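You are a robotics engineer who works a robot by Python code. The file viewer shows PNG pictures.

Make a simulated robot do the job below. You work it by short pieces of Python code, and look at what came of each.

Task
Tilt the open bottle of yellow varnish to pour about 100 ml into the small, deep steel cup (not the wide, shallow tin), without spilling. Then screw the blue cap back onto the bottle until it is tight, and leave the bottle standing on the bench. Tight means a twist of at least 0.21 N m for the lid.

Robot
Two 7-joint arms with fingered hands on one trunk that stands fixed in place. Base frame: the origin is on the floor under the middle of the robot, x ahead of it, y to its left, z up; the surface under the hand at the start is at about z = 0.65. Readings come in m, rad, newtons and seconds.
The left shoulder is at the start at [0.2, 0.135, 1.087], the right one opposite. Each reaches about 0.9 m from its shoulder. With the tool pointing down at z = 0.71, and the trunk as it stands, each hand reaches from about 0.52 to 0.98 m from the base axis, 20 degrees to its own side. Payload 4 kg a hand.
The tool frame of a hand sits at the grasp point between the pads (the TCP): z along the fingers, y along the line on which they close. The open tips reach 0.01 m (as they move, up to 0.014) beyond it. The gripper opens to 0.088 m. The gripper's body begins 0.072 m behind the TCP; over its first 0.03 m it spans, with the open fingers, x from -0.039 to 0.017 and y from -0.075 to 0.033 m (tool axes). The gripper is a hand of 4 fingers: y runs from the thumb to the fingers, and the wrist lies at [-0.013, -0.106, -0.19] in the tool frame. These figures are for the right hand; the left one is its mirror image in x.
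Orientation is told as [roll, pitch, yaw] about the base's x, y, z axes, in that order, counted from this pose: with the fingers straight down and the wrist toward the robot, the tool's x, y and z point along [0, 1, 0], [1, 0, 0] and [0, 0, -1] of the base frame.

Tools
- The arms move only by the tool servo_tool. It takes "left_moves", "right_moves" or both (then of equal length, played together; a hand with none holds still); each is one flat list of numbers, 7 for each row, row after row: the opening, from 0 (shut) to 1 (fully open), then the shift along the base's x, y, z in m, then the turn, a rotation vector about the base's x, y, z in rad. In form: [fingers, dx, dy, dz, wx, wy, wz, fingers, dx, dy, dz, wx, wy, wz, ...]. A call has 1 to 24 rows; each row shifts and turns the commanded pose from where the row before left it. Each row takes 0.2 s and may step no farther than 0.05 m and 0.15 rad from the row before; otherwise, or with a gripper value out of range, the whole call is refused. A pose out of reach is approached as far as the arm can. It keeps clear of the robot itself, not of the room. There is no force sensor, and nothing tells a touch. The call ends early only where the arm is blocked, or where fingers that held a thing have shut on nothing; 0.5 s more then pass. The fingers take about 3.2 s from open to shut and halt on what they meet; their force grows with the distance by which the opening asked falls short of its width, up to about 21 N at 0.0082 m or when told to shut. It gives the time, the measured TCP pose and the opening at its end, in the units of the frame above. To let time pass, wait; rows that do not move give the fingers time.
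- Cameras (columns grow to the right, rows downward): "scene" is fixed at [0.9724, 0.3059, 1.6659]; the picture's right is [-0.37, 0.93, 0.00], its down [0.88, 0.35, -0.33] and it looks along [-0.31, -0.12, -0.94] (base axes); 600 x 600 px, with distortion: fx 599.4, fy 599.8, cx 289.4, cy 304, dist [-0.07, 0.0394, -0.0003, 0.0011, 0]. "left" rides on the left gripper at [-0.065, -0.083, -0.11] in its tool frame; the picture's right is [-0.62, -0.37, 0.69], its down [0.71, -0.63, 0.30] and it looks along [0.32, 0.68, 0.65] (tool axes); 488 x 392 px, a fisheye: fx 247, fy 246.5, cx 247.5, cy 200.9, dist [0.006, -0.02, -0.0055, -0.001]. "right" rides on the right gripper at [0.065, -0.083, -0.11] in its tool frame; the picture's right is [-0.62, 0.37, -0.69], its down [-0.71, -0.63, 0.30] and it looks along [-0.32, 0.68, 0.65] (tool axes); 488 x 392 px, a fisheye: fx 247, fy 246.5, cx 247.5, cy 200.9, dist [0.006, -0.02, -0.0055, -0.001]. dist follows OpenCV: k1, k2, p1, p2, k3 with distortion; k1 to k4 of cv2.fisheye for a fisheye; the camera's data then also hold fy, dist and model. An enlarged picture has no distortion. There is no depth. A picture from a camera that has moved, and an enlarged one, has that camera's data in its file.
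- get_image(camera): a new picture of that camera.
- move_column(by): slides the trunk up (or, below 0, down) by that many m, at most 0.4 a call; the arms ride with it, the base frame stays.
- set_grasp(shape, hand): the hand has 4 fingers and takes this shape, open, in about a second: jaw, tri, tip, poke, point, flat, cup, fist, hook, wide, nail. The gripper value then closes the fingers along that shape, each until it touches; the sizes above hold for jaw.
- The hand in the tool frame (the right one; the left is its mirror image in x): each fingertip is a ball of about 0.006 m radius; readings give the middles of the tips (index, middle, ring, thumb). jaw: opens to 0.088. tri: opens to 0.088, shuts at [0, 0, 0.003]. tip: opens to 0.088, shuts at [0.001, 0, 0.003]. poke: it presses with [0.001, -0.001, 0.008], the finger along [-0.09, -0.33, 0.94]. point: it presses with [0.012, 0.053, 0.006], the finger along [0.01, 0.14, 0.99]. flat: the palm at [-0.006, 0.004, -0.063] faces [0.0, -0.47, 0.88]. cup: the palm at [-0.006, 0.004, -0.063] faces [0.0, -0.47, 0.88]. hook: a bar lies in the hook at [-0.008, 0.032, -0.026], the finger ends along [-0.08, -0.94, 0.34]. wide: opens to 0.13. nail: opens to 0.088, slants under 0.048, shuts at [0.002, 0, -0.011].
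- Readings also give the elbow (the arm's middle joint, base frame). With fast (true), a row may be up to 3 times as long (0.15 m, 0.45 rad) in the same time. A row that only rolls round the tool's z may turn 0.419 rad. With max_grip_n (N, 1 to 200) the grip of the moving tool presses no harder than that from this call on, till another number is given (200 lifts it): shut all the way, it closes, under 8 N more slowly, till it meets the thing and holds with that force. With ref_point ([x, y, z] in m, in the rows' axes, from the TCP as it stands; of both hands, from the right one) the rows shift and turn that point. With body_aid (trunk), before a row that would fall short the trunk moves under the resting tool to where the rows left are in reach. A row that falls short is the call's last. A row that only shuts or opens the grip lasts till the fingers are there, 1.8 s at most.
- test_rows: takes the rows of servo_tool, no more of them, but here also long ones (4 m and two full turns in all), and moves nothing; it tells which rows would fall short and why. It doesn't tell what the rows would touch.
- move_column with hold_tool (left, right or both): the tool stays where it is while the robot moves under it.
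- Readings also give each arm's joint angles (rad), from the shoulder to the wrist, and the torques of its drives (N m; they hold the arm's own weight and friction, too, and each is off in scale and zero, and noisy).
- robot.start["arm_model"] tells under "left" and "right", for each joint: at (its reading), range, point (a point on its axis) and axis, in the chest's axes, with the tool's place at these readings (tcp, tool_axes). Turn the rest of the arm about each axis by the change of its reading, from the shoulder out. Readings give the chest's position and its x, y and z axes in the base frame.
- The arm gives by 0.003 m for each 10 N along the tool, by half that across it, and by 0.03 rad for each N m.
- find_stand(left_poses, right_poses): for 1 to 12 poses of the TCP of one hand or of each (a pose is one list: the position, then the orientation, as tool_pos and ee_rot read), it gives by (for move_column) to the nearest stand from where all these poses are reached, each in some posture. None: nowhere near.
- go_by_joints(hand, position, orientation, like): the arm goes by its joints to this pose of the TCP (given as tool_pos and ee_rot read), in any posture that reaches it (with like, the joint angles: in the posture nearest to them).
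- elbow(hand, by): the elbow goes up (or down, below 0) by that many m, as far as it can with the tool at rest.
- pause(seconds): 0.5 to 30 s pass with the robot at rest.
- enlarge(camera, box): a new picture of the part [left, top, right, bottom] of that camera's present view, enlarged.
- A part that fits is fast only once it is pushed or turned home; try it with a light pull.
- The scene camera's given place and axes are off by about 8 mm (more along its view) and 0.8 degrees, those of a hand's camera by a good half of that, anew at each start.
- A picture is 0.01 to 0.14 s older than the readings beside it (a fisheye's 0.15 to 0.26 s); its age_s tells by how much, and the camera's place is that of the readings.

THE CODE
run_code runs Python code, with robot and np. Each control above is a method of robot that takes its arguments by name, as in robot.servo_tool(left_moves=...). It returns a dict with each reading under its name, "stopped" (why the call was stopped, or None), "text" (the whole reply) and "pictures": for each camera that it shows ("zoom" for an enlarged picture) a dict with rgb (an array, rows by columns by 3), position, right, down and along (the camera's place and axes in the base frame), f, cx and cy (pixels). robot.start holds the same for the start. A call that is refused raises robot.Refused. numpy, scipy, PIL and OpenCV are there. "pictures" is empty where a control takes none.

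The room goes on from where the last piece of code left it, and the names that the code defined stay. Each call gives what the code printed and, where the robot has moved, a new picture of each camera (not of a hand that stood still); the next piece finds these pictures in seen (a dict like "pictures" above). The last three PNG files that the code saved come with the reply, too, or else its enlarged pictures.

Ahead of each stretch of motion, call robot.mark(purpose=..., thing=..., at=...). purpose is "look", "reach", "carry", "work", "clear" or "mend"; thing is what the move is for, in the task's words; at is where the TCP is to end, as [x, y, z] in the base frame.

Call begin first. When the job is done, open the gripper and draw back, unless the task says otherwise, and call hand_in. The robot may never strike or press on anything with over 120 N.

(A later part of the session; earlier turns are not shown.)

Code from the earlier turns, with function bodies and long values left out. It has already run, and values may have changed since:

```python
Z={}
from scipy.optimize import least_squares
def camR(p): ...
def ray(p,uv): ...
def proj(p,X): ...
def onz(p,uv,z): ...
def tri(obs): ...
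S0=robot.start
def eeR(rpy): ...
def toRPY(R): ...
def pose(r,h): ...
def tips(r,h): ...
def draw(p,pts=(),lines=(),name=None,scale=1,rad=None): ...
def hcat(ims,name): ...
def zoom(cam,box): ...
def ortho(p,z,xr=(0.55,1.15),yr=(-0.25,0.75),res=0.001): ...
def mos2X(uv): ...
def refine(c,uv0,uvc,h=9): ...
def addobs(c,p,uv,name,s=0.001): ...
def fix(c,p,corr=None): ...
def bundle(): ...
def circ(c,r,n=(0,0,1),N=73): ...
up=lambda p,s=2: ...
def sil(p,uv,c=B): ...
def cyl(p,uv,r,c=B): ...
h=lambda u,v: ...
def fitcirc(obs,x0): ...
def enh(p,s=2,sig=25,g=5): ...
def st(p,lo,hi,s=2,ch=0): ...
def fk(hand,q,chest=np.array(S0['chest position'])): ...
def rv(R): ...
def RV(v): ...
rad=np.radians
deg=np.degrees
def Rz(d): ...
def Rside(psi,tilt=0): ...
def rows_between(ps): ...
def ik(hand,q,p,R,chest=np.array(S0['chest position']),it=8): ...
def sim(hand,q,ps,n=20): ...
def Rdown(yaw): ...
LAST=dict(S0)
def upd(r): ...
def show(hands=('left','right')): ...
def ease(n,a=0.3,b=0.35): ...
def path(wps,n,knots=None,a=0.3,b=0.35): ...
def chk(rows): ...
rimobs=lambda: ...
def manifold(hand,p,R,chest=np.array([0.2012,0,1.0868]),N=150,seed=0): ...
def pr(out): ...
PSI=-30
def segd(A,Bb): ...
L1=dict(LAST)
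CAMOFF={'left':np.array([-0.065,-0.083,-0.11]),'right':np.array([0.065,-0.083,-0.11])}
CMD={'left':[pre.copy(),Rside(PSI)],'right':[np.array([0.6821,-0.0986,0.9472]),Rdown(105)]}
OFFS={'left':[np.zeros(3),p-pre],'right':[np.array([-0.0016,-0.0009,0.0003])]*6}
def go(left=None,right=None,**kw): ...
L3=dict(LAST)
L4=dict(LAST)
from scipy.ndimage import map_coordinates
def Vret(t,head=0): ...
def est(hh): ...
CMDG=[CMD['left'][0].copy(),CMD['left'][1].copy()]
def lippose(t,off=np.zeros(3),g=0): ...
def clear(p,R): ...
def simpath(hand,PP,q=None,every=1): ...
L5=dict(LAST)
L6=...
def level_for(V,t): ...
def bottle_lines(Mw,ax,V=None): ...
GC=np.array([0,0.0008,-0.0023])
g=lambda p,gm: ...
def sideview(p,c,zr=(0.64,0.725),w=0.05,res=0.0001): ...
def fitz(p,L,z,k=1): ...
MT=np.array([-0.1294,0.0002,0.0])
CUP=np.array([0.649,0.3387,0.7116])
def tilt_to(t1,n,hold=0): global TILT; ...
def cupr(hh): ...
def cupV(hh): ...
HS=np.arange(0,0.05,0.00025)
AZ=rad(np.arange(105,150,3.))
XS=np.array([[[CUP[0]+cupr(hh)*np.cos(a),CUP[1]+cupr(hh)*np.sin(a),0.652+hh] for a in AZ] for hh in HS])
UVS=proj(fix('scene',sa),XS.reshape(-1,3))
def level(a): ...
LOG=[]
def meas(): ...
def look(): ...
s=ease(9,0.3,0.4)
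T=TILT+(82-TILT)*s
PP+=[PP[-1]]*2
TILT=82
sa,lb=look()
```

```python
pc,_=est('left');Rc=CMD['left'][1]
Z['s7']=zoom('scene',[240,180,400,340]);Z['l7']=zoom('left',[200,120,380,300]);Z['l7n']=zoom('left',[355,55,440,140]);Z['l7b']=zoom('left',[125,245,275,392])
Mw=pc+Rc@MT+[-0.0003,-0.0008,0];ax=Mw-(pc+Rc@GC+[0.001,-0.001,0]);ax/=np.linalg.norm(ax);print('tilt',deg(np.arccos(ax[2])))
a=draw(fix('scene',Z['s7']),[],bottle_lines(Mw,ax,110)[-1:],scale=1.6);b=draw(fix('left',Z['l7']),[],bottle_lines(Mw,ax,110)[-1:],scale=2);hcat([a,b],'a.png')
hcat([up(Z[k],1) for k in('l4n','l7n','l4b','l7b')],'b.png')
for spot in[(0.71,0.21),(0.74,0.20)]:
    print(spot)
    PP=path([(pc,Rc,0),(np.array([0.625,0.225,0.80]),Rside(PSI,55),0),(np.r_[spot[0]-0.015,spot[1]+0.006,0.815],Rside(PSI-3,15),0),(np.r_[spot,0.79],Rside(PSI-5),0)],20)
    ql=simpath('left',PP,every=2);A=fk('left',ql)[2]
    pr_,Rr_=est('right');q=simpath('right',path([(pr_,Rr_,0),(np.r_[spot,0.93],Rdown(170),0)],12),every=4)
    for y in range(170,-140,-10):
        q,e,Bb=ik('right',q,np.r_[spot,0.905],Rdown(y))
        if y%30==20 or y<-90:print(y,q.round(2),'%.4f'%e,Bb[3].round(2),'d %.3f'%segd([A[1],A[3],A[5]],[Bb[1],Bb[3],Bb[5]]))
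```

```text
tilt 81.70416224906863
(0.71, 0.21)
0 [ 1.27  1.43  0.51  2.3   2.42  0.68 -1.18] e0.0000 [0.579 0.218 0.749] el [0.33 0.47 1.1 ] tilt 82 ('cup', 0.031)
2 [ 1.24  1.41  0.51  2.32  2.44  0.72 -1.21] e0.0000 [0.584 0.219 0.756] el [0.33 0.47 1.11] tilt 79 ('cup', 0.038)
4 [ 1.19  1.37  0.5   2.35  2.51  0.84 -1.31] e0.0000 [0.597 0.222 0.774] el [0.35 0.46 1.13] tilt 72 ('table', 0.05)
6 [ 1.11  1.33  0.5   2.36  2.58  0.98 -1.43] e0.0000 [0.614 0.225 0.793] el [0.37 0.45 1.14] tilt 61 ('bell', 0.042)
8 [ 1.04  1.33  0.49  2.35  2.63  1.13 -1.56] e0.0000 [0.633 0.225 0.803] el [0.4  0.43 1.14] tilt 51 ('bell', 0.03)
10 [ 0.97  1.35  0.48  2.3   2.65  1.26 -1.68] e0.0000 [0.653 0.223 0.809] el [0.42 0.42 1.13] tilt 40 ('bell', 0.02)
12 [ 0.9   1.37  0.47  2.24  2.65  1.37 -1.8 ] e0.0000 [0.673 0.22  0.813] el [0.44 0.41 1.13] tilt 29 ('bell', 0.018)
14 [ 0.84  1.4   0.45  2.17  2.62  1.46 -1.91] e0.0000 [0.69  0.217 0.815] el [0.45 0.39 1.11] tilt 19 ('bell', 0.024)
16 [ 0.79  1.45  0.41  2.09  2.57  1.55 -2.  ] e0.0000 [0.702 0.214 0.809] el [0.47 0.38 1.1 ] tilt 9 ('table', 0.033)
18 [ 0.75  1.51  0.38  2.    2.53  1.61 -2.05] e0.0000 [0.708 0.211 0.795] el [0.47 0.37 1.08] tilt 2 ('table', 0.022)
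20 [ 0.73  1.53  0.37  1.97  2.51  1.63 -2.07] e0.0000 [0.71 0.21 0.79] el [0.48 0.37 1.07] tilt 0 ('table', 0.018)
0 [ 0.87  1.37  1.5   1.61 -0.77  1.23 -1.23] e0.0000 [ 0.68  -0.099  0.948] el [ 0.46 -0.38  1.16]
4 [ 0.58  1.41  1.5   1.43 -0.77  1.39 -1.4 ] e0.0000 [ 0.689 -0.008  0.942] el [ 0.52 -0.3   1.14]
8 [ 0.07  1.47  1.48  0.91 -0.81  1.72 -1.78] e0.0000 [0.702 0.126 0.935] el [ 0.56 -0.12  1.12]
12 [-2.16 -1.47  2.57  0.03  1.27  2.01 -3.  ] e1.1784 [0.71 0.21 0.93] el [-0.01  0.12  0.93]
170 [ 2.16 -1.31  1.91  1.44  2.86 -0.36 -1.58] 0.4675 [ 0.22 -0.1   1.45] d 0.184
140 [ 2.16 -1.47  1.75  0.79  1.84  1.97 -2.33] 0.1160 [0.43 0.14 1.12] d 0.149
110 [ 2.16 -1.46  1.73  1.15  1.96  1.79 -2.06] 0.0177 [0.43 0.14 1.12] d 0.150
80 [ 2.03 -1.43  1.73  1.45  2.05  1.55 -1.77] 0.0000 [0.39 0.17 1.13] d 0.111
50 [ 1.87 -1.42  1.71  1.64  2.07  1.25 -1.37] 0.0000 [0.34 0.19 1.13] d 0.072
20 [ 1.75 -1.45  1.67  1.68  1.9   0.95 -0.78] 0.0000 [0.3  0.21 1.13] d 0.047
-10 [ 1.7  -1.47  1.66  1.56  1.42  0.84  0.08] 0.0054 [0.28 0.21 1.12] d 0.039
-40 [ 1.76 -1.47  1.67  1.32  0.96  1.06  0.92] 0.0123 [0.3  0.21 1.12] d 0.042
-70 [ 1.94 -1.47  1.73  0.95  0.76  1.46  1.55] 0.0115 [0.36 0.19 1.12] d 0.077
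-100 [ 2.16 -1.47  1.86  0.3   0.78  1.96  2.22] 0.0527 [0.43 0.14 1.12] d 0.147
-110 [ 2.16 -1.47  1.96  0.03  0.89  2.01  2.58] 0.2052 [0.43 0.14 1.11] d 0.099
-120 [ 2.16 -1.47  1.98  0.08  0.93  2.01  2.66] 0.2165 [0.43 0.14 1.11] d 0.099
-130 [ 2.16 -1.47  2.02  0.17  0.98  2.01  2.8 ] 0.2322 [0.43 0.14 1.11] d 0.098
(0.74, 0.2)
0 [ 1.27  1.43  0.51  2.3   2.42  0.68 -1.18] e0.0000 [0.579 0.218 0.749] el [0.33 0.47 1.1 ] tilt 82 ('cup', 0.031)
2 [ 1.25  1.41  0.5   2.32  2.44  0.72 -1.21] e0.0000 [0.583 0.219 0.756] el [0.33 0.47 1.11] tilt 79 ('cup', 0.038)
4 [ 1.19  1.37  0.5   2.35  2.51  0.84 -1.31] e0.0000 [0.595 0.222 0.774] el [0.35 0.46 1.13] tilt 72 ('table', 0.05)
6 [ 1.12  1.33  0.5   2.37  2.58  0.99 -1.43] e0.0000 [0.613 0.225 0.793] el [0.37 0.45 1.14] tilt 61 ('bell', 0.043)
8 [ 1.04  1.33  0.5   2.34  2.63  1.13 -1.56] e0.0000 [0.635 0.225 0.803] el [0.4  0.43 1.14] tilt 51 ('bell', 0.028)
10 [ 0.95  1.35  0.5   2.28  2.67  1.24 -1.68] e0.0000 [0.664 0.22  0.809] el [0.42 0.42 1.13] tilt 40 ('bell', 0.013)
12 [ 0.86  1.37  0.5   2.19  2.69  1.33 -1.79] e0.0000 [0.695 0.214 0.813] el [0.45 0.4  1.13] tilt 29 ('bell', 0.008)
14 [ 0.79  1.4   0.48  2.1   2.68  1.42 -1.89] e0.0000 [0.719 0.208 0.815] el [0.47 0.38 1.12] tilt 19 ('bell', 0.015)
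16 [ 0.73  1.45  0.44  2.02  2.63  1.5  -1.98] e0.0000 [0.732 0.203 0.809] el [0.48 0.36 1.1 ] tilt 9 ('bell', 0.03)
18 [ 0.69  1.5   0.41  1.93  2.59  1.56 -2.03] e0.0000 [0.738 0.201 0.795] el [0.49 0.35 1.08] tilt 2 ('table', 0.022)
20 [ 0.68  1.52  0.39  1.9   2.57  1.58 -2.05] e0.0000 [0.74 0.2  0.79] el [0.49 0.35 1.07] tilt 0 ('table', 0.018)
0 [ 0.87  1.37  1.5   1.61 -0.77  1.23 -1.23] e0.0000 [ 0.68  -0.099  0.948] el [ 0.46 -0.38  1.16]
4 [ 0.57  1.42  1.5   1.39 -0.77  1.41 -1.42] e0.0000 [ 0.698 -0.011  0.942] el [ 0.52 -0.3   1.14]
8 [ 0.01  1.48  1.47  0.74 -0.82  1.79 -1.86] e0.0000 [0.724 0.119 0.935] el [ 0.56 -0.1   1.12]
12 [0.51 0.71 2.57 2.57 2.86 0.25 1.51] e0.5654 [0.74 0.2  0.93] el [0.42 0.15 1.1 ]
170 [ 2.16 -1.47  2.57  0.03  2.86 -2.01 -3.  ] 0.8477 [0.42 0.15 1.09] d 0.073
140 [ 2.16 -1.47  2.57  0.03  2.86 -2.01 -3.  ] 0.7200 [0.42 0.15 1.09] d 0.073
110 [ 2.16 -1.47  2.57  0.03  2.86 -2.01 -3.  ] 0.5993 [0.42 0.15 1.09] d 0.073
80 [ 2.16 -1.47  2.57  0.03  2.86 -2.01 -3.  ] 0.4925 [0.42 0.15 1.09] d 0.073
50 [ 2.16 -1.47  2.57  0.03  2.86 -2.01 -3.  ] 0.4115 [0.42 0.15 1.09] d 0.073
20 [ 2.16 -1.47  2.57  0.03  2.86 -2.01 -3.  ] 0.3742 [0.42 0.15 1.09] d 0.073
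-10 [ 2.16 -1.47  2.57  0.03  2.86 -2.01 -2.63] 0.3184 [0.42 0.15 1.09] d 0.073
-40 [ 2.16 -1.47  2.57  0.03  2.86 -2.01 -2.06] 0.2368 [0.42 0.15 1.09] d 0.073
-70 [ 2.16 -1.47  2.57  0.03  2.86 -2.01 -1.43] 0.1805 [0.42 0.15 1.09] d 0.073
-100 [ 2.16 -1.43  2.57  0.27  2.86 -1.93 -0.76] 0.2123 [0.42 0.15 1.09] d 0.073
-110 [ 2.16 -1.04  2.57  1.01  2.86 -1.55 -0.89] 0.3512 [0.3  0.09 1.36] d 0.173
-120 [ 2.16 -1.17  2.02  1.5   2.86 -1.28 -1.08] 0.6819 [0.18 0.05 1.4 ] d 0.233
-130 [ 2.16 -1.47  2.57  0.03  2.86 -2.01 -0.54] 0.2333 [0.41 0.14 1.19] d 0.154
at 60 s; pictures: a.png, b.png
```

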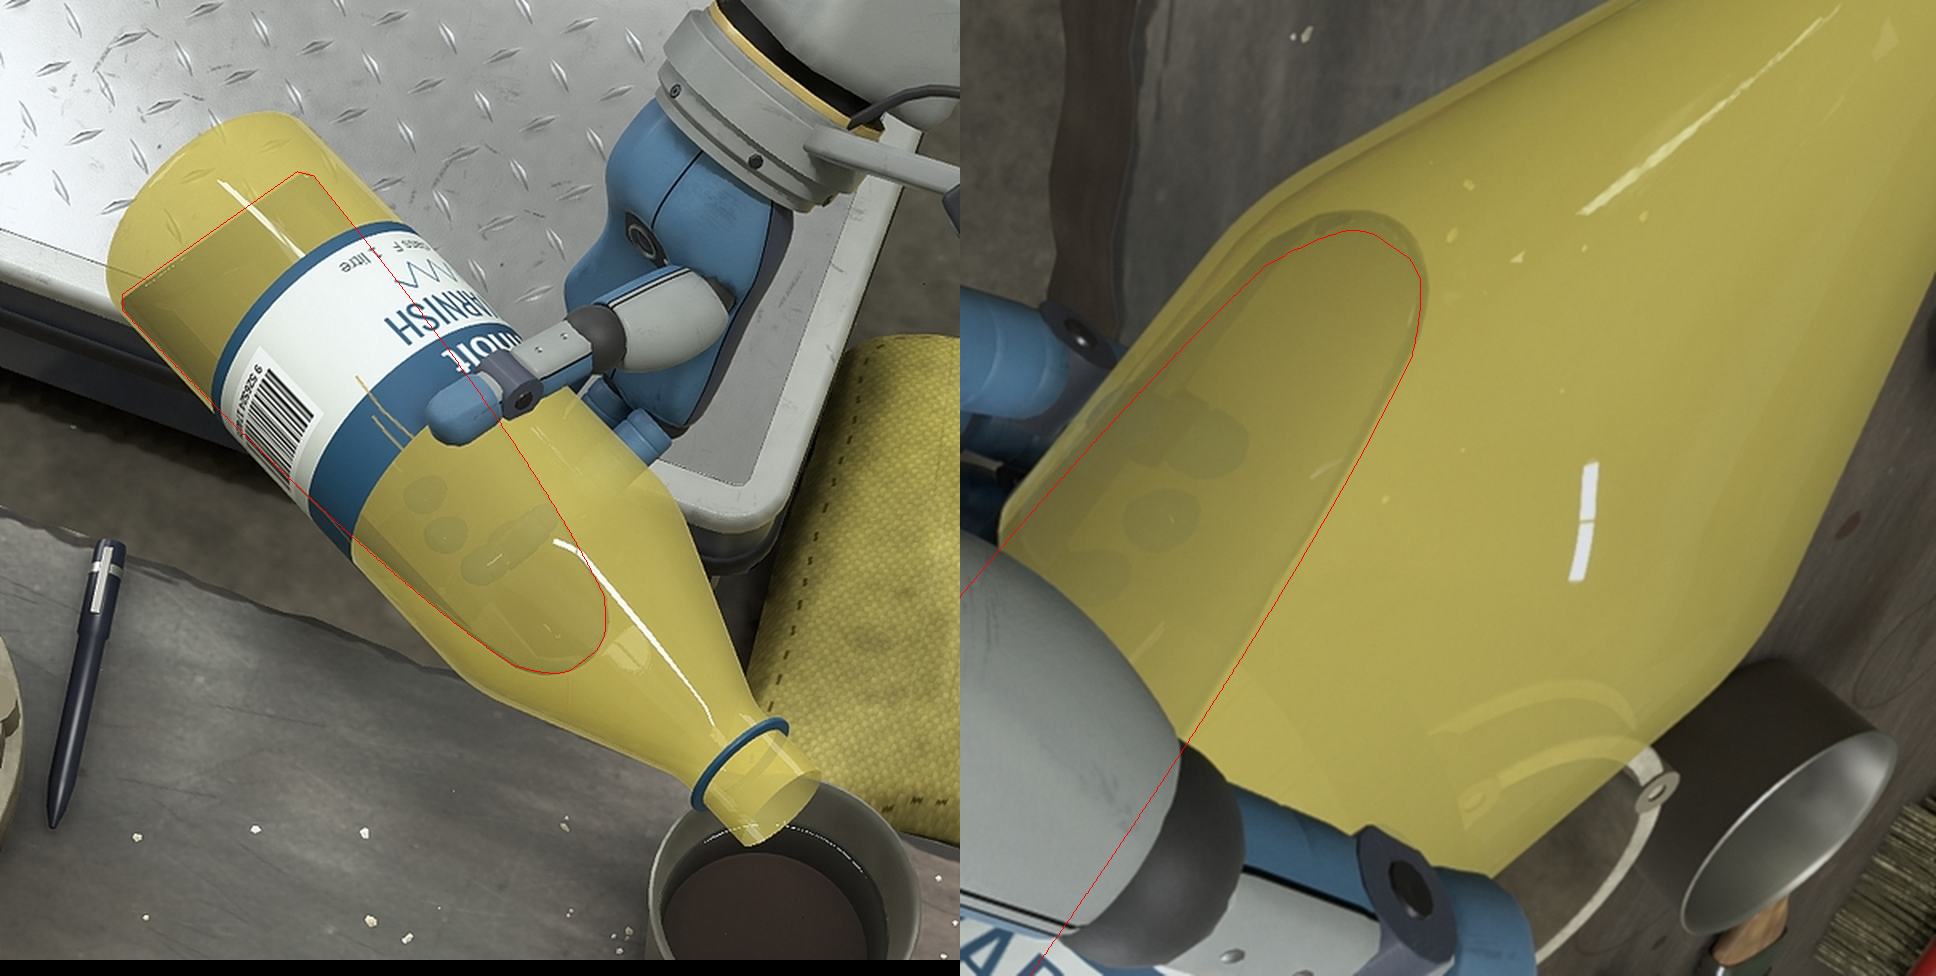

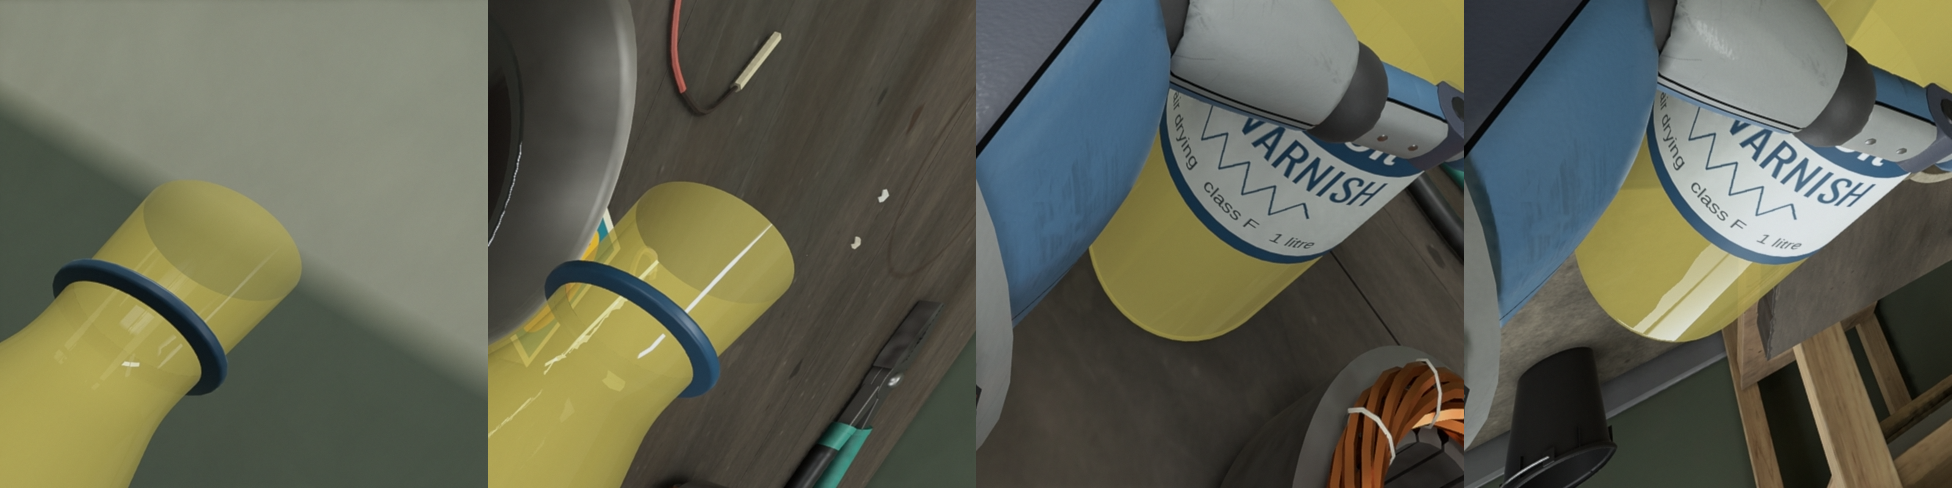

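```python
spot=np.array([0.695,0.21]);PS2=-35
PP=path([(pc,Rc,0),(np.array([0.62,0.226,0.802]),Rside(PSI,55),0),(np.r_[spot[0]-0.018,spot[1]+0.01,0.818],Rside(PSI-3,15),0),(np.r_[spot,0.785],Rside(PS2),0)],20)
lr=rows_between(PP);print(chk(lr),robot.test_rows(left_moves=lr)['text'])
ql=simpath('left',PP,every=2);A=fk('left',ql)[2]
pr_,Rr_=est('right');q=simpath('right',path([(pr_,Rr_,0),(np.r_[spot,0.93],Rdown(155),0)],12),every=4)
for y in range(155,-100,-5):
    q,e,Bb=ik('right',q,np.r_[spot,0.905],Rdown(y))
    if y%30==5 or y<-70:print(y,q.round(2),'%.4f'%e,Bb[3].round(2),'d %.3f'%segd([A[1],A[3],A[5]],[Bb[1],Bb[3],Bb[5]]))
```

```text
(20, np.float64(0.0132), np.float64(0.0939)) every row is in reach
left fingertips at the last pose, as now bent (base frame): [[0.724, 0.243, 0.789], [0.723, 0.243, 0.775], [0.72, 0.245, 0.761], [0.676, 0.174, 0.784]]
0 [ 1.27  1.43  0.51  2.3   2.42  0.68 -1.18] e0.0000 [0.579 0.218 0.749] el [0.33 0.47 1.1 ] tilt 82 ('cup', 0.031)
2 [ 1.25  1.41  0.51  2.32  2.44  0.72 -1.21] e0.0000 [0.584 0.219 0.756] el [0.33 0.47 1.11] tilt 79 ('cup', 0.038)
4 [ 1.19  1.36  0.5   2.35  2.51  0.84 -1.31] e0.0000 [0.595 0.222 0.775] el [0.35 0.46 1.13] tilt 72 ('table', 0.05)
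6 [ 1.12  1.33  0.5   2.37  2.58  0.99 -1.43] e0.0000 [0.611 0.225 0.795] el [0.37 0.45 1.14] tilt 61 ('bell', 0.046)
8 [ 1.05  1.33  0.49  2.36  2.62  1.14 -1.57] e0.0000 [0.626 0.226 0.805] el [0.39 0.44 1.14] tilt 51 ('bell', 0.035)
10 [ 0.99  1.35  0.47  2.33  2.63  1.27 -1.69] e0.0000 [0.642 0.225 0.811] el [0.41 0.42 1.14] tilt 40 ('bell', 0.028)
12 [ 0.93  1.37  0.46  2.28  2.62  1.39 -1.81] e0.0000 [0.658 0.223 0.816] el [0.43 0.41 1.13] tilt 29 ('bell', 0.026)
14 [ 0.87  1.4   0.43  2.22  2.59  1.49 -1.92] e0.0000 [0.672 0.221 0.818] el [0.44 0.4  1.12] tilt 19 ('bell', 0.03)
16 [ 0.82  1.45  0.4   2.13  2.54  1.58 -2.02] e0.0000 [0.685 0.217 0.81 ] el [0.46 0.39 1.1 ] tilt 9 ('table', 0.034)
18 [ 0.77  1.52  0.37  2.03  2.49  1.63 -2.08] e0.0000 [0.692 0.212 0.792] el [0.47 0.38 1.07] tilt 2 ('table', 0.019)
20 [ 0.76  1.55  0.36  2.    2.48  1.65 -2.1 ] e0.0000 [0.695 0.21  0.785] el [0.47 0.37 1.06] tilt 0 ('table', 0.013)
0 [ 0.87  1.37  1.5   1.61 -0.77  1.23 -1.23] e0.0000 [ 0.68  -0.099  0.948] el [ 0.46 -0.38  1.16]
4 [ 0.62  1.4   1.5   1.49 -0.77  1.32 -1.33] e0.0000 [ 0.685 -0.008  0.942] el [ 0.51 -0.31  1.14]
8 [ 0.18  1.46  1.49  1.1  -0.78  1.54 -1.56] e0.0000 [0.691 0.126 0.935] el [ 0.56 -0.16  1.13]
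12 [-0.22  1.49  1.46  0.56 -0.82  1.79 -1.86] e0.0000 [0.695 0.21  0.93 ] el [ 0.54 -0.02  1.11]
155 [-0.22  1.53  1.45  0.57 -0.83  1.76 -1.87] 0.0000 [ 0.54 -0.02  1.1 ] d 0.257
125 [ 0.05  1.49  1.45  1.05 -0.82  1.29 -1.3 ] 0.0000 [ 0.56 -0.12  1.11] d 0.270
95 [ 0.19  1.37  1.32  1.39 -0.92  0.83 -0.7 ] 0.0000 [ 0.56 -0.17  1.15] d 0.270
65 [ 0.11  1.06  0.96  1.62 -1.08  0.38  0.12] 0.0000 [ 0.53 -0.14  1.24] d 0.270
35 [-0.53  0.76  0.08  1.73 -1.15  0.03  1.1 ] 0.0000 [0.43 0.   1.32] d 0.249
5 [-0.88  0.79 -0.27  1.69 -0.89  0.24  1.48] 0.0000 [0.39 0.07 1.32] d 0.216
-25 [-0.96  0.88 -0.3   1.51 -0.65  0.65  1.73] 0.0000 [0.38 0.1  1.29] d 0.179
-55 [-0.96  1.01 -0.32  1.22 -0.42  1.09  1.95] 0.0000 [0.4  0.12 1.25] d 0.171
-75 [-0.92  1.13 -0.33  0.97 -0.28  1.39  2.13] 0.0000 [0.42 0.13 1.21] d 0.177
-80 [-0.9   1.16 -0.33  0.89 -0.24  1.46  2.18] 0.0000 [0.42 0.13 1.2 ] d 0.180
-85 [-0.88  1.19 -0.33  0.82 -0.21  1.54  2.23] 0.0000 [0.43 0.13 1.19] d 0.183
-90 [-0.86  1.23 -0.33  0.74 -0.17  1.62  2.28] 0.0000 [0.44 0.12 1.17] d 0.187
-95 [-0.84  1.27 -0.33  0.65 -0.14  1.7   2.34] 0.0000 [0.45 0.12 1.16] d 0.190
at 60 s; pictures: scene
```

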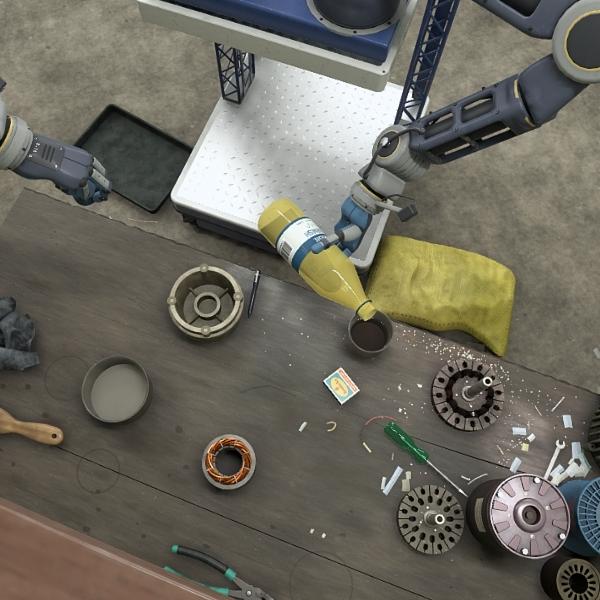

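```python
zset=CMDG[0][2]+np.mean(OFFS['left'],axis=0)[2]-0.0003
robot.mark(purpose='carry',thing='open bottle of yellow varnish',at=[float(spot[0]),float(spot[1]),float(zset)])
PP=path([(pc,Rc,0),(np.array([0.62,0.226,0.802]),Rside(PSI,55),0),(np.r_[spot[0]-0.018,spot[1]+0.01,0.818],Rside(PSI-3,15),0),(np.r_[spot,0.786],Rside(PS2,0.3),0),(np.r_[spot,zset],Rside(PS2),0)],24,a=0.25,b=0.5)
lr=rows_between(PP);print(zset,chk(lr),[clear(p,R)[1] for p,R,_ in PP])
go(left=lr);show(['left']);L8=dict(LAST)
Z['l8n']=zoom('left',[355,55,440,140]);Z['l8b']=zoom('left',[125,245,275,392])
hcat([up(Z[k],1) for k in('l4n','l8n','l4b','l8b')],'b.png')
Z['s8']=zoom('scene',[230,255,350,375]);up(Z['s8'],1.6).save('a.png')
```

```text
0.7730057230025998 (24, np.float64(0.0122), np.float64(0.0908)) [0.031, 0.032, 0.037, 0.044, 0.05, 0.052, 0.048, 0.043, 0.038, 0.034, 0.03, 0.028, 0.026, 0.025, 0.025, 0.028, 0.031, 0.036, 0.036, 0.029, 0.022, 0.016, 0.009, 0.003, 0.001]
left reading - command [ 0.0004  0.0005 -0.0001] [-0.0023  0.0002  0.0041]
t 64.8 stopped None chest [0.2022, 0.0013, 1.0866]
left [0.6952, 0.2092, 0.7726] [-1.572, 0.002, 0.964] open 0.076 
  tips [[-0.0054, 0.0429, 0.0037], [0.0099, 0.042, 0.0046], [0.0237, 0.0438, 0.0005], [0.0004, -0.0407, 0.004]] 
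  q [0.747, 1.571, 0.346, 1.974, 2.48, 1.669, -2.087] tau [-0.46, -15.8, 2.73, 0.55, -0.25, 0.36, -0.03] elbow [0.4741, 0.3706, 1.0522]
at 65 s; pictures: scene, left, b.png, a.png
```

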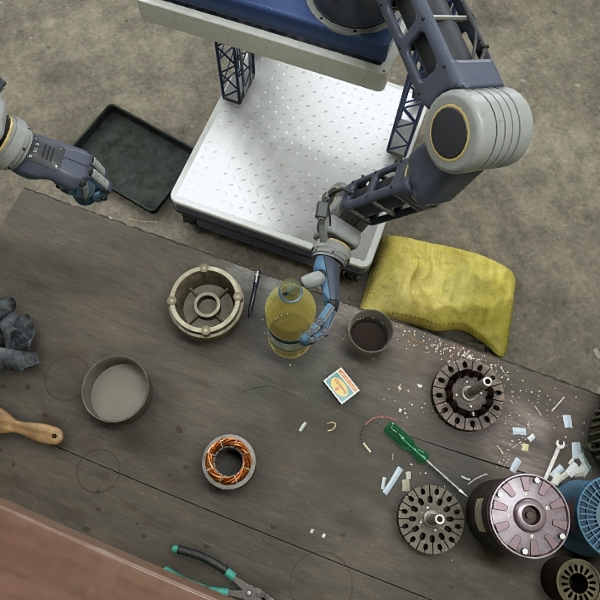

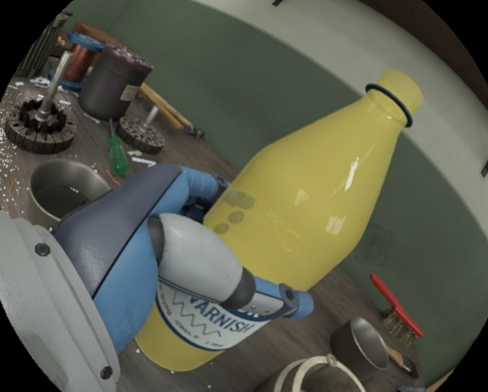

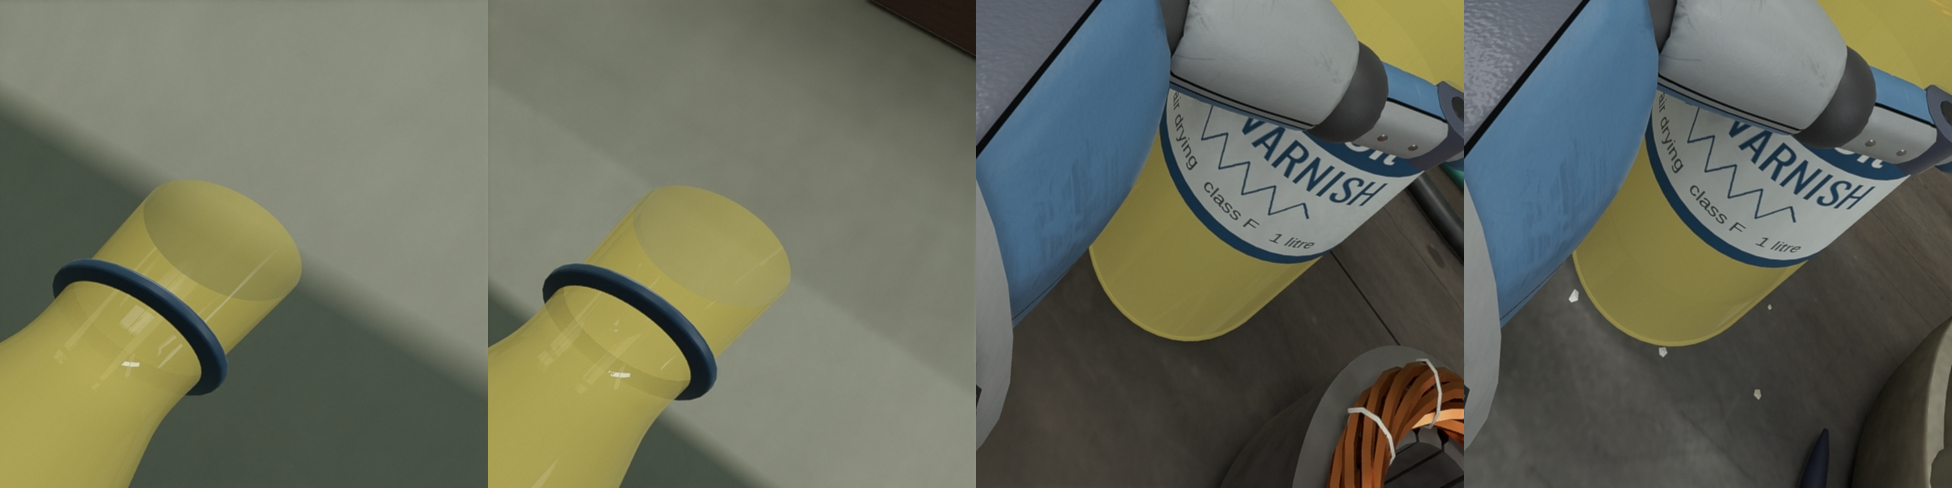

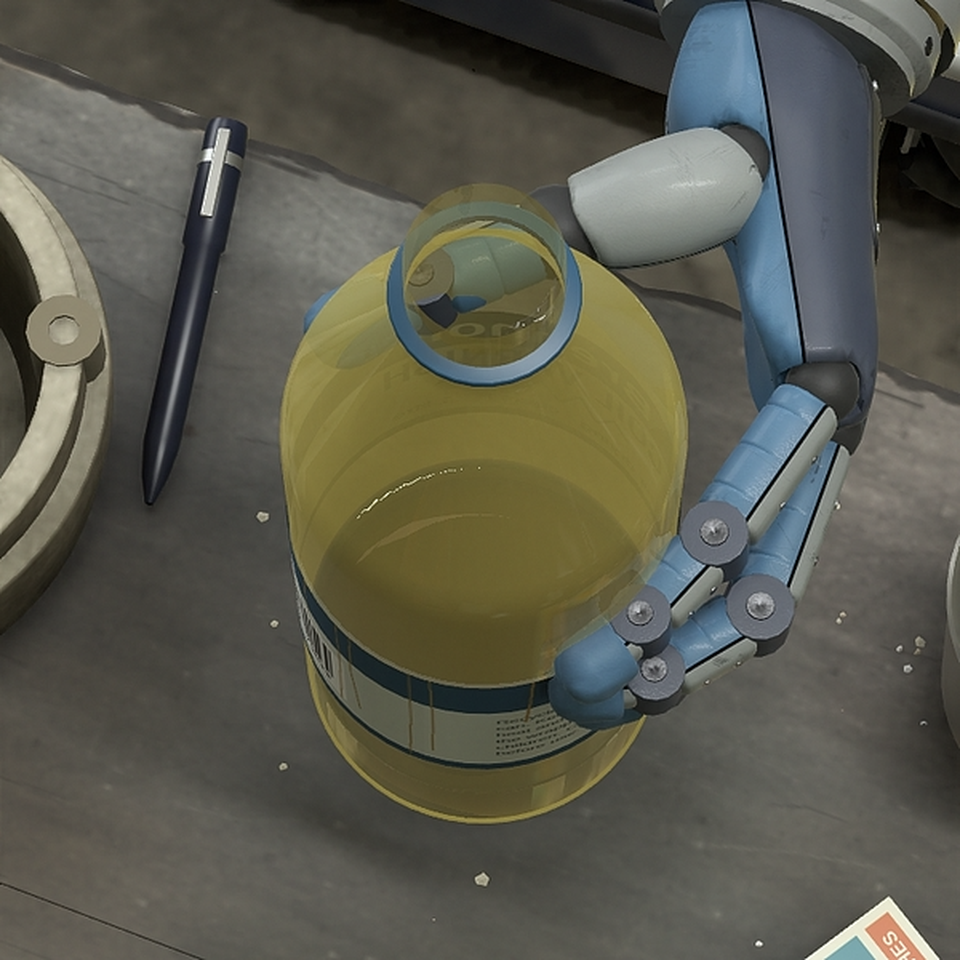

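```python
for nm,r in [('S0',S0),('L1',L1),('L3',L3),('L4',L4),('L5',L5),('L6',L6),('L8',L8)]:
    p,R,pts,axs=fk('left',r['left_joint angles']);com=pts[5]+0.45*(p-pts[5])
    print(nm,'lever tcp',[round(float(axs[i]@np.cross(p-pts[i],[0,0,1])),3) for i in(1,3,4,5)],'lever com',[round(float(axs[i]@np.cross(com-pts[i],[0,0,1])),3) for i in(1,3,4,5)],[r['left_joint torques'][i] for i in(1,3,4,5)])
ps=fix('scene',Z['s8']);k=1.6
pl,_=est('left');Rl=CMD['left'][1]
print('mouth',fitz(ps,[(403,258),(568,260),(486,183),(486,339)],0.9035,k),'pred',pl+Rl@[-0.1299,0.0006,-0.0023],tri([(ps,(485.5/k,261/k)),(fix('left',Z['l8n']),(224,246))]))
print('ring',fitz(ps,[(387,292),(583,294),(485,387),(486,201)],0.651+0.2358,k))
print('base',fitz(ps,[(484,825),(330,738),(640,728),(400,803),(570,802)],0.654,k))
print('label',fitz(ps,[(484,686),(304,585),(400,669),(350,638),(540,683)],0.651+0.120,k))
Z['r_w']=zoom('right',[175,180,295,310])
hcat([up(Z['r_lift']),up(Z['r_w'])],'a.png');show(['right'])
```

```text
S0 lever tcp [-0.394, -0.329, 0.078, 0.01] lever com [-0.362, -0.303, 0.035, 0.005] [-7.91, -5.4, 0.3, 0.06]
L1 lever tcp [-0.674, -0.286, -0.018, 0.212] lever com [-0.581, -0.201, -0.008, 0.095] [-21.36, -3.16, -0.23, 0.9]
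L3 lever tcp [-0.752, -0.345, -0.002, 0.213] lever com [-0.646, -0.256, -0.001, 0.096] [-21.6, -4.01, -0.08, 0.8]
L4 lever tcp [-0.752, -0.346, -0.002, 0.213] lever com [-0.647, -0.256, -0.001, 0.096] [-21.5, -4.51, -0.25, 0.91]
L5 lever tcp [-0.74, -0.334, -0.014, 0.211] lever com [-0.637, -0.244, -0.007, 0.095] [-23.92, -4.31, -0.21, 1.34]
L6 lever tcp [-0.204, 0.112, -0.116, 0.108] lever com [-0.202, 0.123, -0.052, 0.049] [-14.71, 2.58, -0.63, 0.53]
L8 lever tcp [-0.414, -0.05, -0.109, 0.187] lever com [-0.334, 0.024, -0.049, 0.084] [-15.8, 0.55, -0.25, 0.36]
mouth [0.6955 0.2111 0.0141] pred [0.6935 0.2117 0.9029] (array([0.6963, 0.2129, 0.905 ]), [1.5, 1.5])
ring [0.6952 0.2111 0.0171]
base [0.6922 0.2116 0.0382]
label [0.6901 0.2115 0.0427]
t 64.8 stopped None chest [0.2022, 0.0013, 1.0866]
right [0.6811, -0.0975, 0.9459] [0.0, 0.003, 1.825] open 0.0248 
  tips [[0.0071, 0.0182, 0.0036], [-0.0068, 0.0177, 0.0033], [-0.0207, -0.0036, -0.0552], [0.0002, -0.0207, 0.0033]] 
  q [0.874, 1.372, 1.497, 1.621, -0.773, 1.223, -1.227] tau [0.84, -15.68, 6.61, -2.06, 0.52, -0.08, 0.0] elbow [0.4559, -0.382, 1.1551]
at 65 s; pictures: a.png
```

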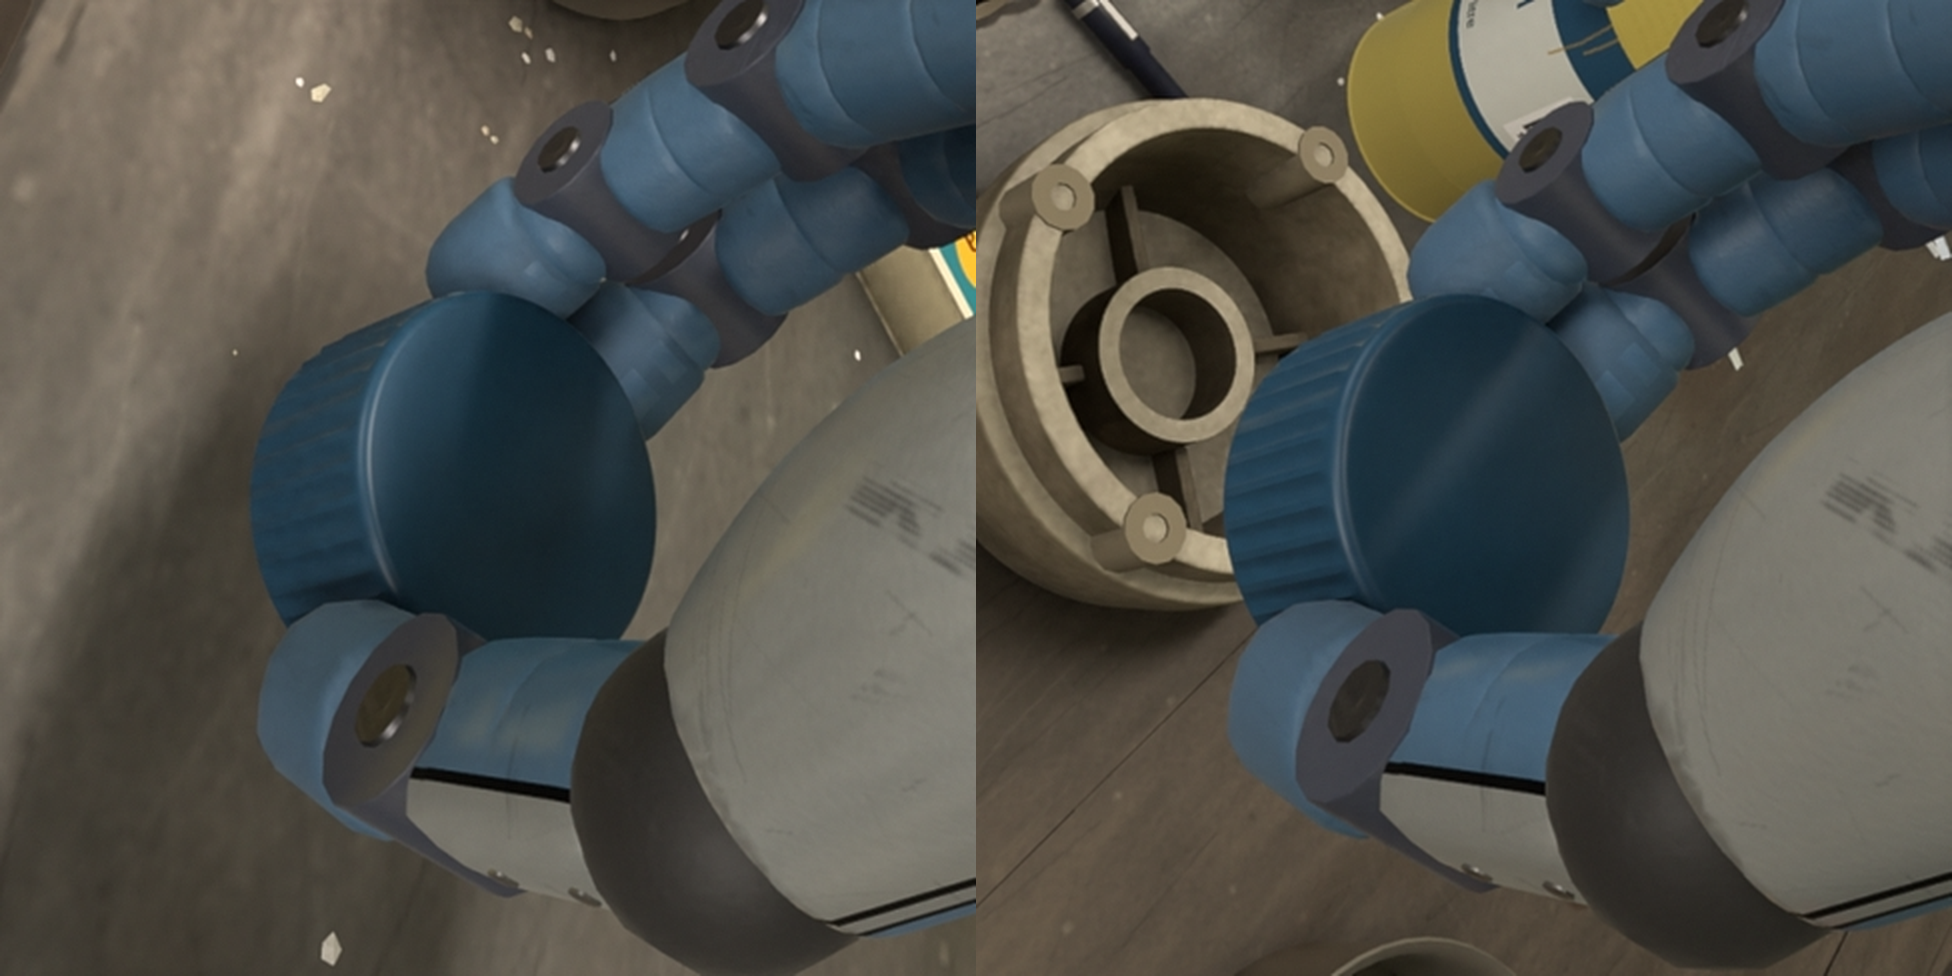

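```python
MO=np.array([0.695,0.2114,0.9032]);capT=np.array([0.0,-0.0015,-0.0012]);YAW=155
def cappose(yaw,ztop,g=0,xy=None):
    R=Rdown(yaw);return (np.r_[MO[:2] if xy is None else xy,ztop]-R@capT,R,g)
pr_,_=est('right');Rr_=CMD['right'][1]
tg=cappose(YAW,MO[2]+0.0145+0.010)
robot.mark(purpose='carry',thing='blue cap',at=[float(x) for x in cappose(YAW,MO[2]+0.007)[0]])
PP=path([(pr_,Rr_,0),(tg[0]+[-0.002,-0.04,0.022],Rdown(YAW-6),0),tg],13,b=0.5)
rr=rows_between(PP);t=robot.test_rows(right_moves=rr)['text'];print(chk(rr),t)
if t.startswith('every'):
    go(right=rr);show()
def capviews(tag):
    Z[tag+'l']=zoom('left',[355,40,450,135]);Z[tag+'r']=zoom('right',[175,200,275,300]);Z[tag+'s']=zoom('scene',[250,250,330,330])
    hcat([up(Z[tag+'l']),up(Z[tag+'r'])],'a.png');up(Z[tag+'s'],1.3).save('b.png')
capviews('c0')
```

```text
(13, np.float64(0.0353), np.float64(0.102)) every row is in reach
right fingertips at the last pose, as now bent (base frame): [[0.674, 0.214, 0.924], [0.68, 0.226, 0.924], [0.706, 0.229, 0.982], [0.712, 0.203, 0.924]]
right reading - command [-0.0003  0.0001  0.001 ] [-0.0009 -0.0018 -0.0093]
t 67.8 stopped None chest [0.2019, 0.0005, 1.0873]
left [0.6943, 0.21, 0.7737] [-1.572, 0.004, 0.964] open 0.076 
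  tips [[-0.006, 0.0432, 0.0038], [0.009, 0.0417, 0.0039], [0.0237, 0.0438, 0.0005], [0.0004, -0.0407, 0.004]] 
  q [0.747, 1.569, 0.346, 1.977, 2.48, 1.667, -2.087] tau [-0.06, -16.09, 2.48, 0.61, -0.41, 0.69, -0.06] elbow [0.4748, 0.3723, 1.0544]
right [0.6949, 0.213, 0.9272] [0.0, 0.002, 2.696] open 0.0248 
  tips [[0.0071, 0.0182, 0.0036], [-0.0068, 0.0177, 0.0033], [-0.0207, -0.0036, -0.0552], [0.0002, -0.0207, 0.0033]] 
  q [-0.208, 1.484, 1.438, 0.593, -0.796, 1.763, -1.84] tau [0.76, -20.78, 3.7, -1.53, 0.48, 0.28, -0.03] elbow [0.5447, -0.0253, 1.1147]
at 68 s; pictures: scene, right, a.png, b.png
```

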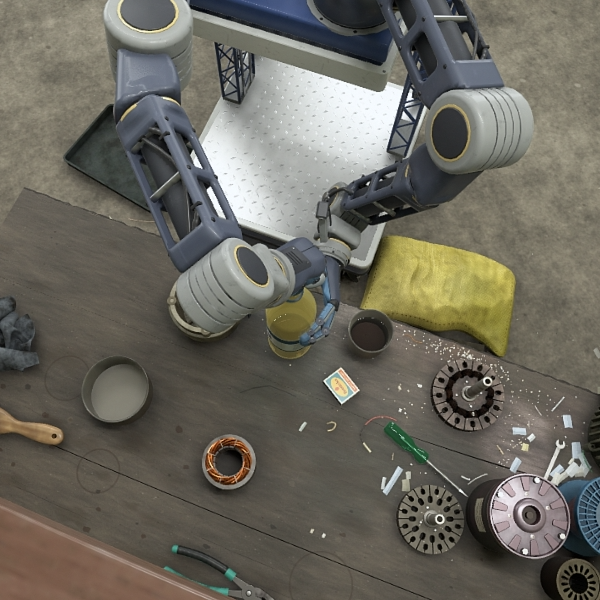

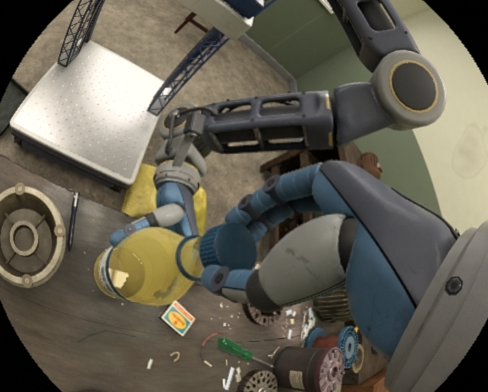

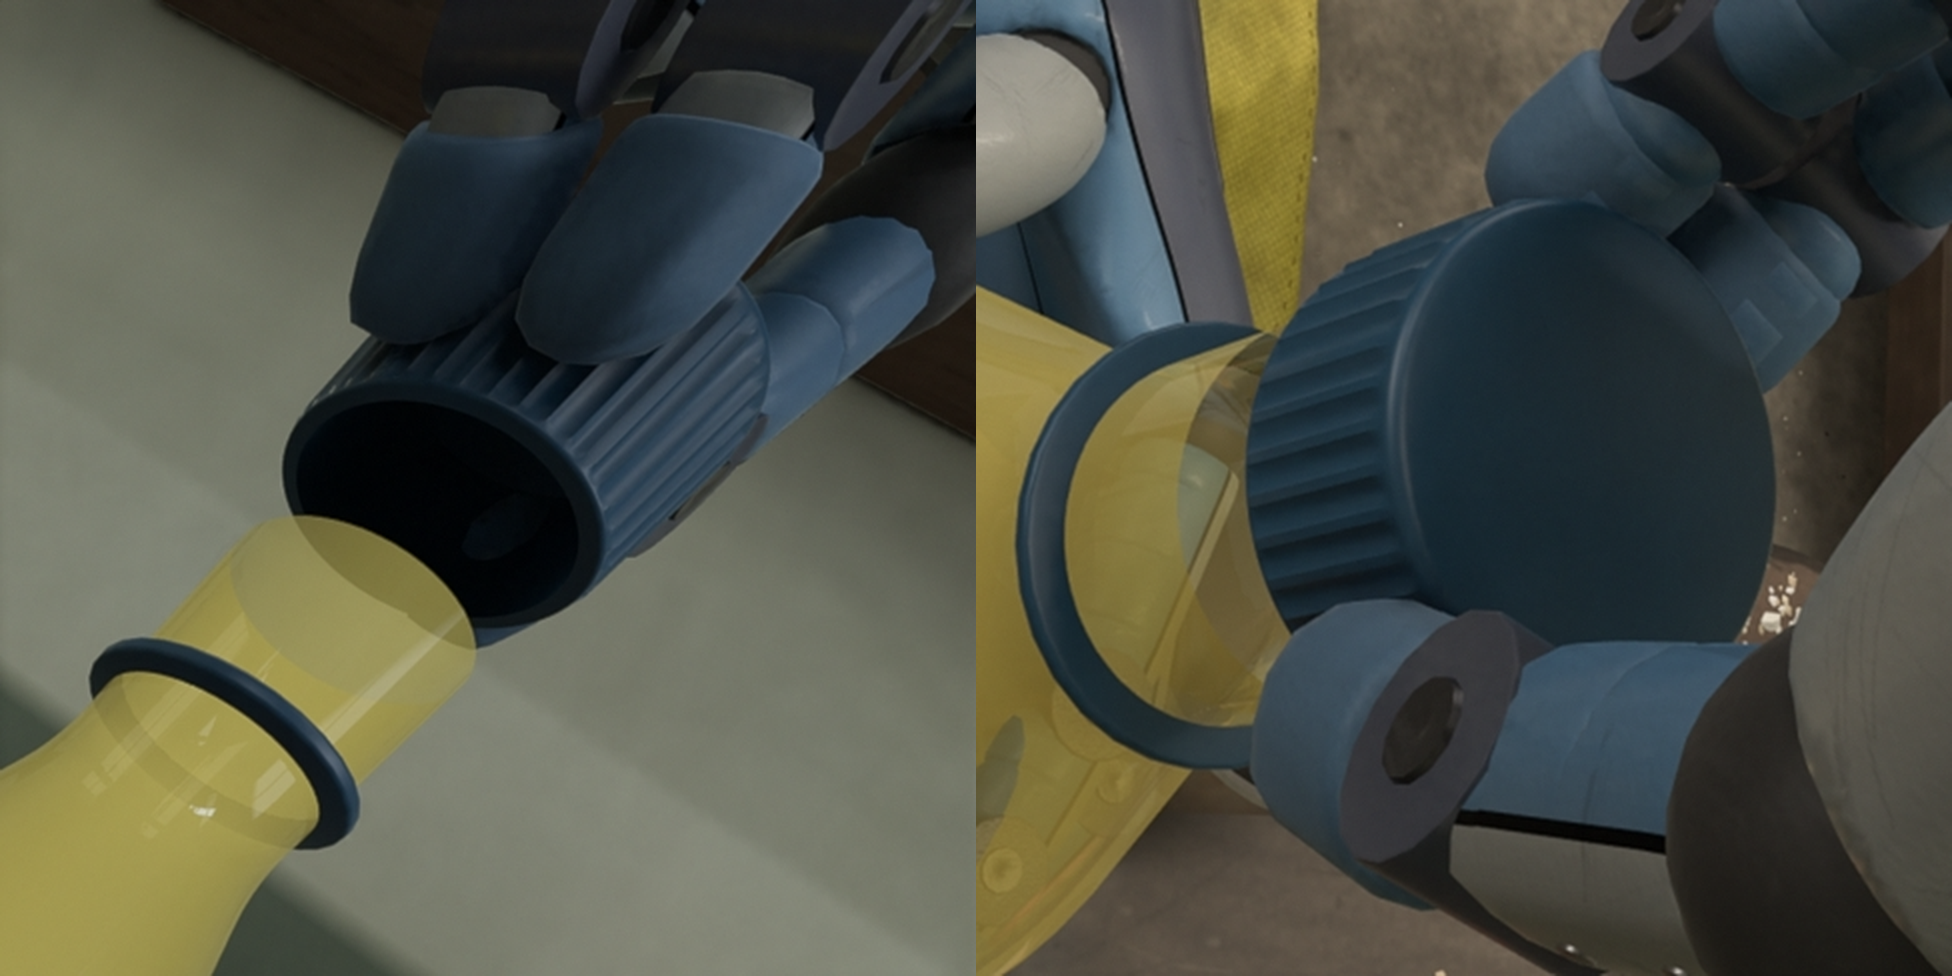

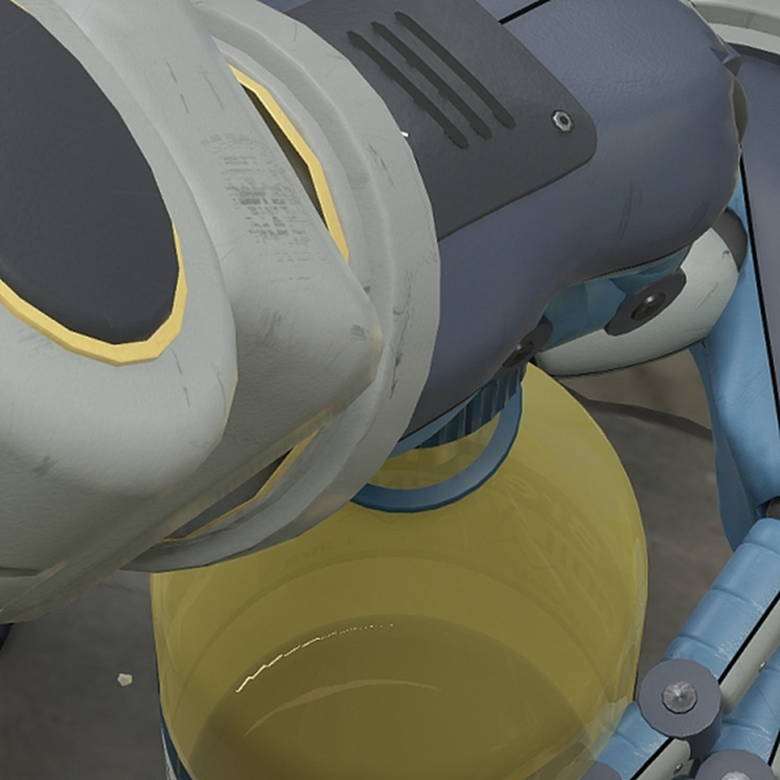

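```python
def dcirc(p,uvs,c,r,n):
    C=circ(c,r,n,361);cc=(C-p['position'])@camR(p).T;U=(cc[:,:2]/cc[:,2:]*p['f']+[p['cx'],p['cy']]+0.5)*2-0.5
    out=[];m=U.mean(0)
    for uv in np.array(uvs,float):
        i=np.argmin(((U[:-1]-uv)**2).sum(1));t=U[i+1]-U[i];nn=np.array([t[1],-t[0]])/np.linalg.norm(t);nn*=np.sign(nn@(U[i]-m));out.append((uv-U[i])@nn)
    return out
def dtorus(p,uvs,c,Rm,rm,n):
    C=circ(c,Rm,n,721)-p['position'];out=[]
    for uv in uvs:
        d=ray(p,h(*uv));out.append((np.linalg.norm(np.cross(C,d),axis=1).min()-rm)*11000)
    return out
o=lambda L:[(u-976,v) for u,v in L]
pl_=fix('left',Z['c0l']);pr2=fix('right',Z['c0r'])
def res(x):
    mo=x[:3];dc=x[3:6];n=np.array([x[6],x[7],1]);n/=np.linalg.norm(n);off=x[8:11];ri,ro,rt,hr,hc=x[11:16];ez=np.array([0,0,1.]);cb=mo+dc
    r=dcirc(pl_,[(296,470),(310,432),(390,400),(470,414),(540,458),(578,535),(565,580)],cb,ri,n)
    r+=dcirc(pl_,[(282,468),(300,420),(390,383),(480,397),(560,445),(605,540),(588,592),(500,626)],cb,ro,n)
    r+=dcirc(pl_,[(231,565),(300,516),(400,545),(460,605),(476,655),(350,692),(270,642)],mo,0.014,ez)
    r+=dtorus(pl_,[(90,678),(150,638),(260,678),(330,742),(360,810),(315,849)],mo-hr*ez,0.0155,0.0015,ez)
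    r+=dtorus(pr2,o([(1205,322),(1100,362),(1030,460),(1016,545),(1045,665),(1110,742),(1210,769)]),mo+off-hr*ez,0.0155,0.0015,ez)
    r+=dcirc(pr2,o([(1176,500),(1200,400),(1250,340),(1195,600),(1250,670)]),mo+off,0.014,ez)
    r+=dcirc(pr2,o([(1246,490),(1258,385),(1300,310),(1260,575),(1290,632)]),cb+off,ro,n)
    r+=dcirc(pr2,o([(1545,199),(1640,220),(1720,295),(1765,400),(1776,490),(1760,590),(1737,640)]),cb+off+hc*n,rt,n)
    r+=list(off/0.002)+list((mo-MO)/0.002)+[(ro-0.017)/0.0003,(rt-0.0165)/0.0003,(hc-0.014)/0.0005]
    return np.array(r)
s=least_squares(res,np.r_[MO,0,0,0.01,0,0,0,0,0,0.0148,0.017,0.0165,0.0165,0.014],x_scale=0.001,diff_step=None)
sd=np.sqrt(np.diag(np.linalg.inv(s.jac.T@s.jac)))*np.sqrt(np.mean(s.fun**2))
print('rms',np.sqrt(np.mean(s.fun**2)));print('mouth',s.x[:3],'cap-mouth',s.x[3:6],sd[3:6],'tilt',s.x[6:8],sd[6:8],'off',s.x[8:11],s.x[11:])
FIT=s.x.copy();p,R=pose(LAST,'right');pcam=np.array(Z['c0r']['position'])-R@CAMOFF['right']
print('cap bottom in right tool',R.T@(s.x[:3]+s.x[3:6]+s.x[8:11]-pcam),pcam,est('right')[0])
```

```text
rms 1.4141317720768682
mouth [0.6945 0.213  0.9033] cap-mouth [-0.0003  0.0011  0.0107] [0.0001 0.0001 0.0001] tilt [-0.0004  0.0138] [0.0064 0.0043] off [ 0.0012 -0.0003 -0.0003] [0.0147 0.0168 0.0167 0.0169 0.0159]
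cap bottom in right tool [-0.0016 -0.0006  0.0133] [0.6942 0.2126 0.927 ] [0.6938 0.2122 0.9266]
at 68 s; pictures: none, as the robot has not moved
```

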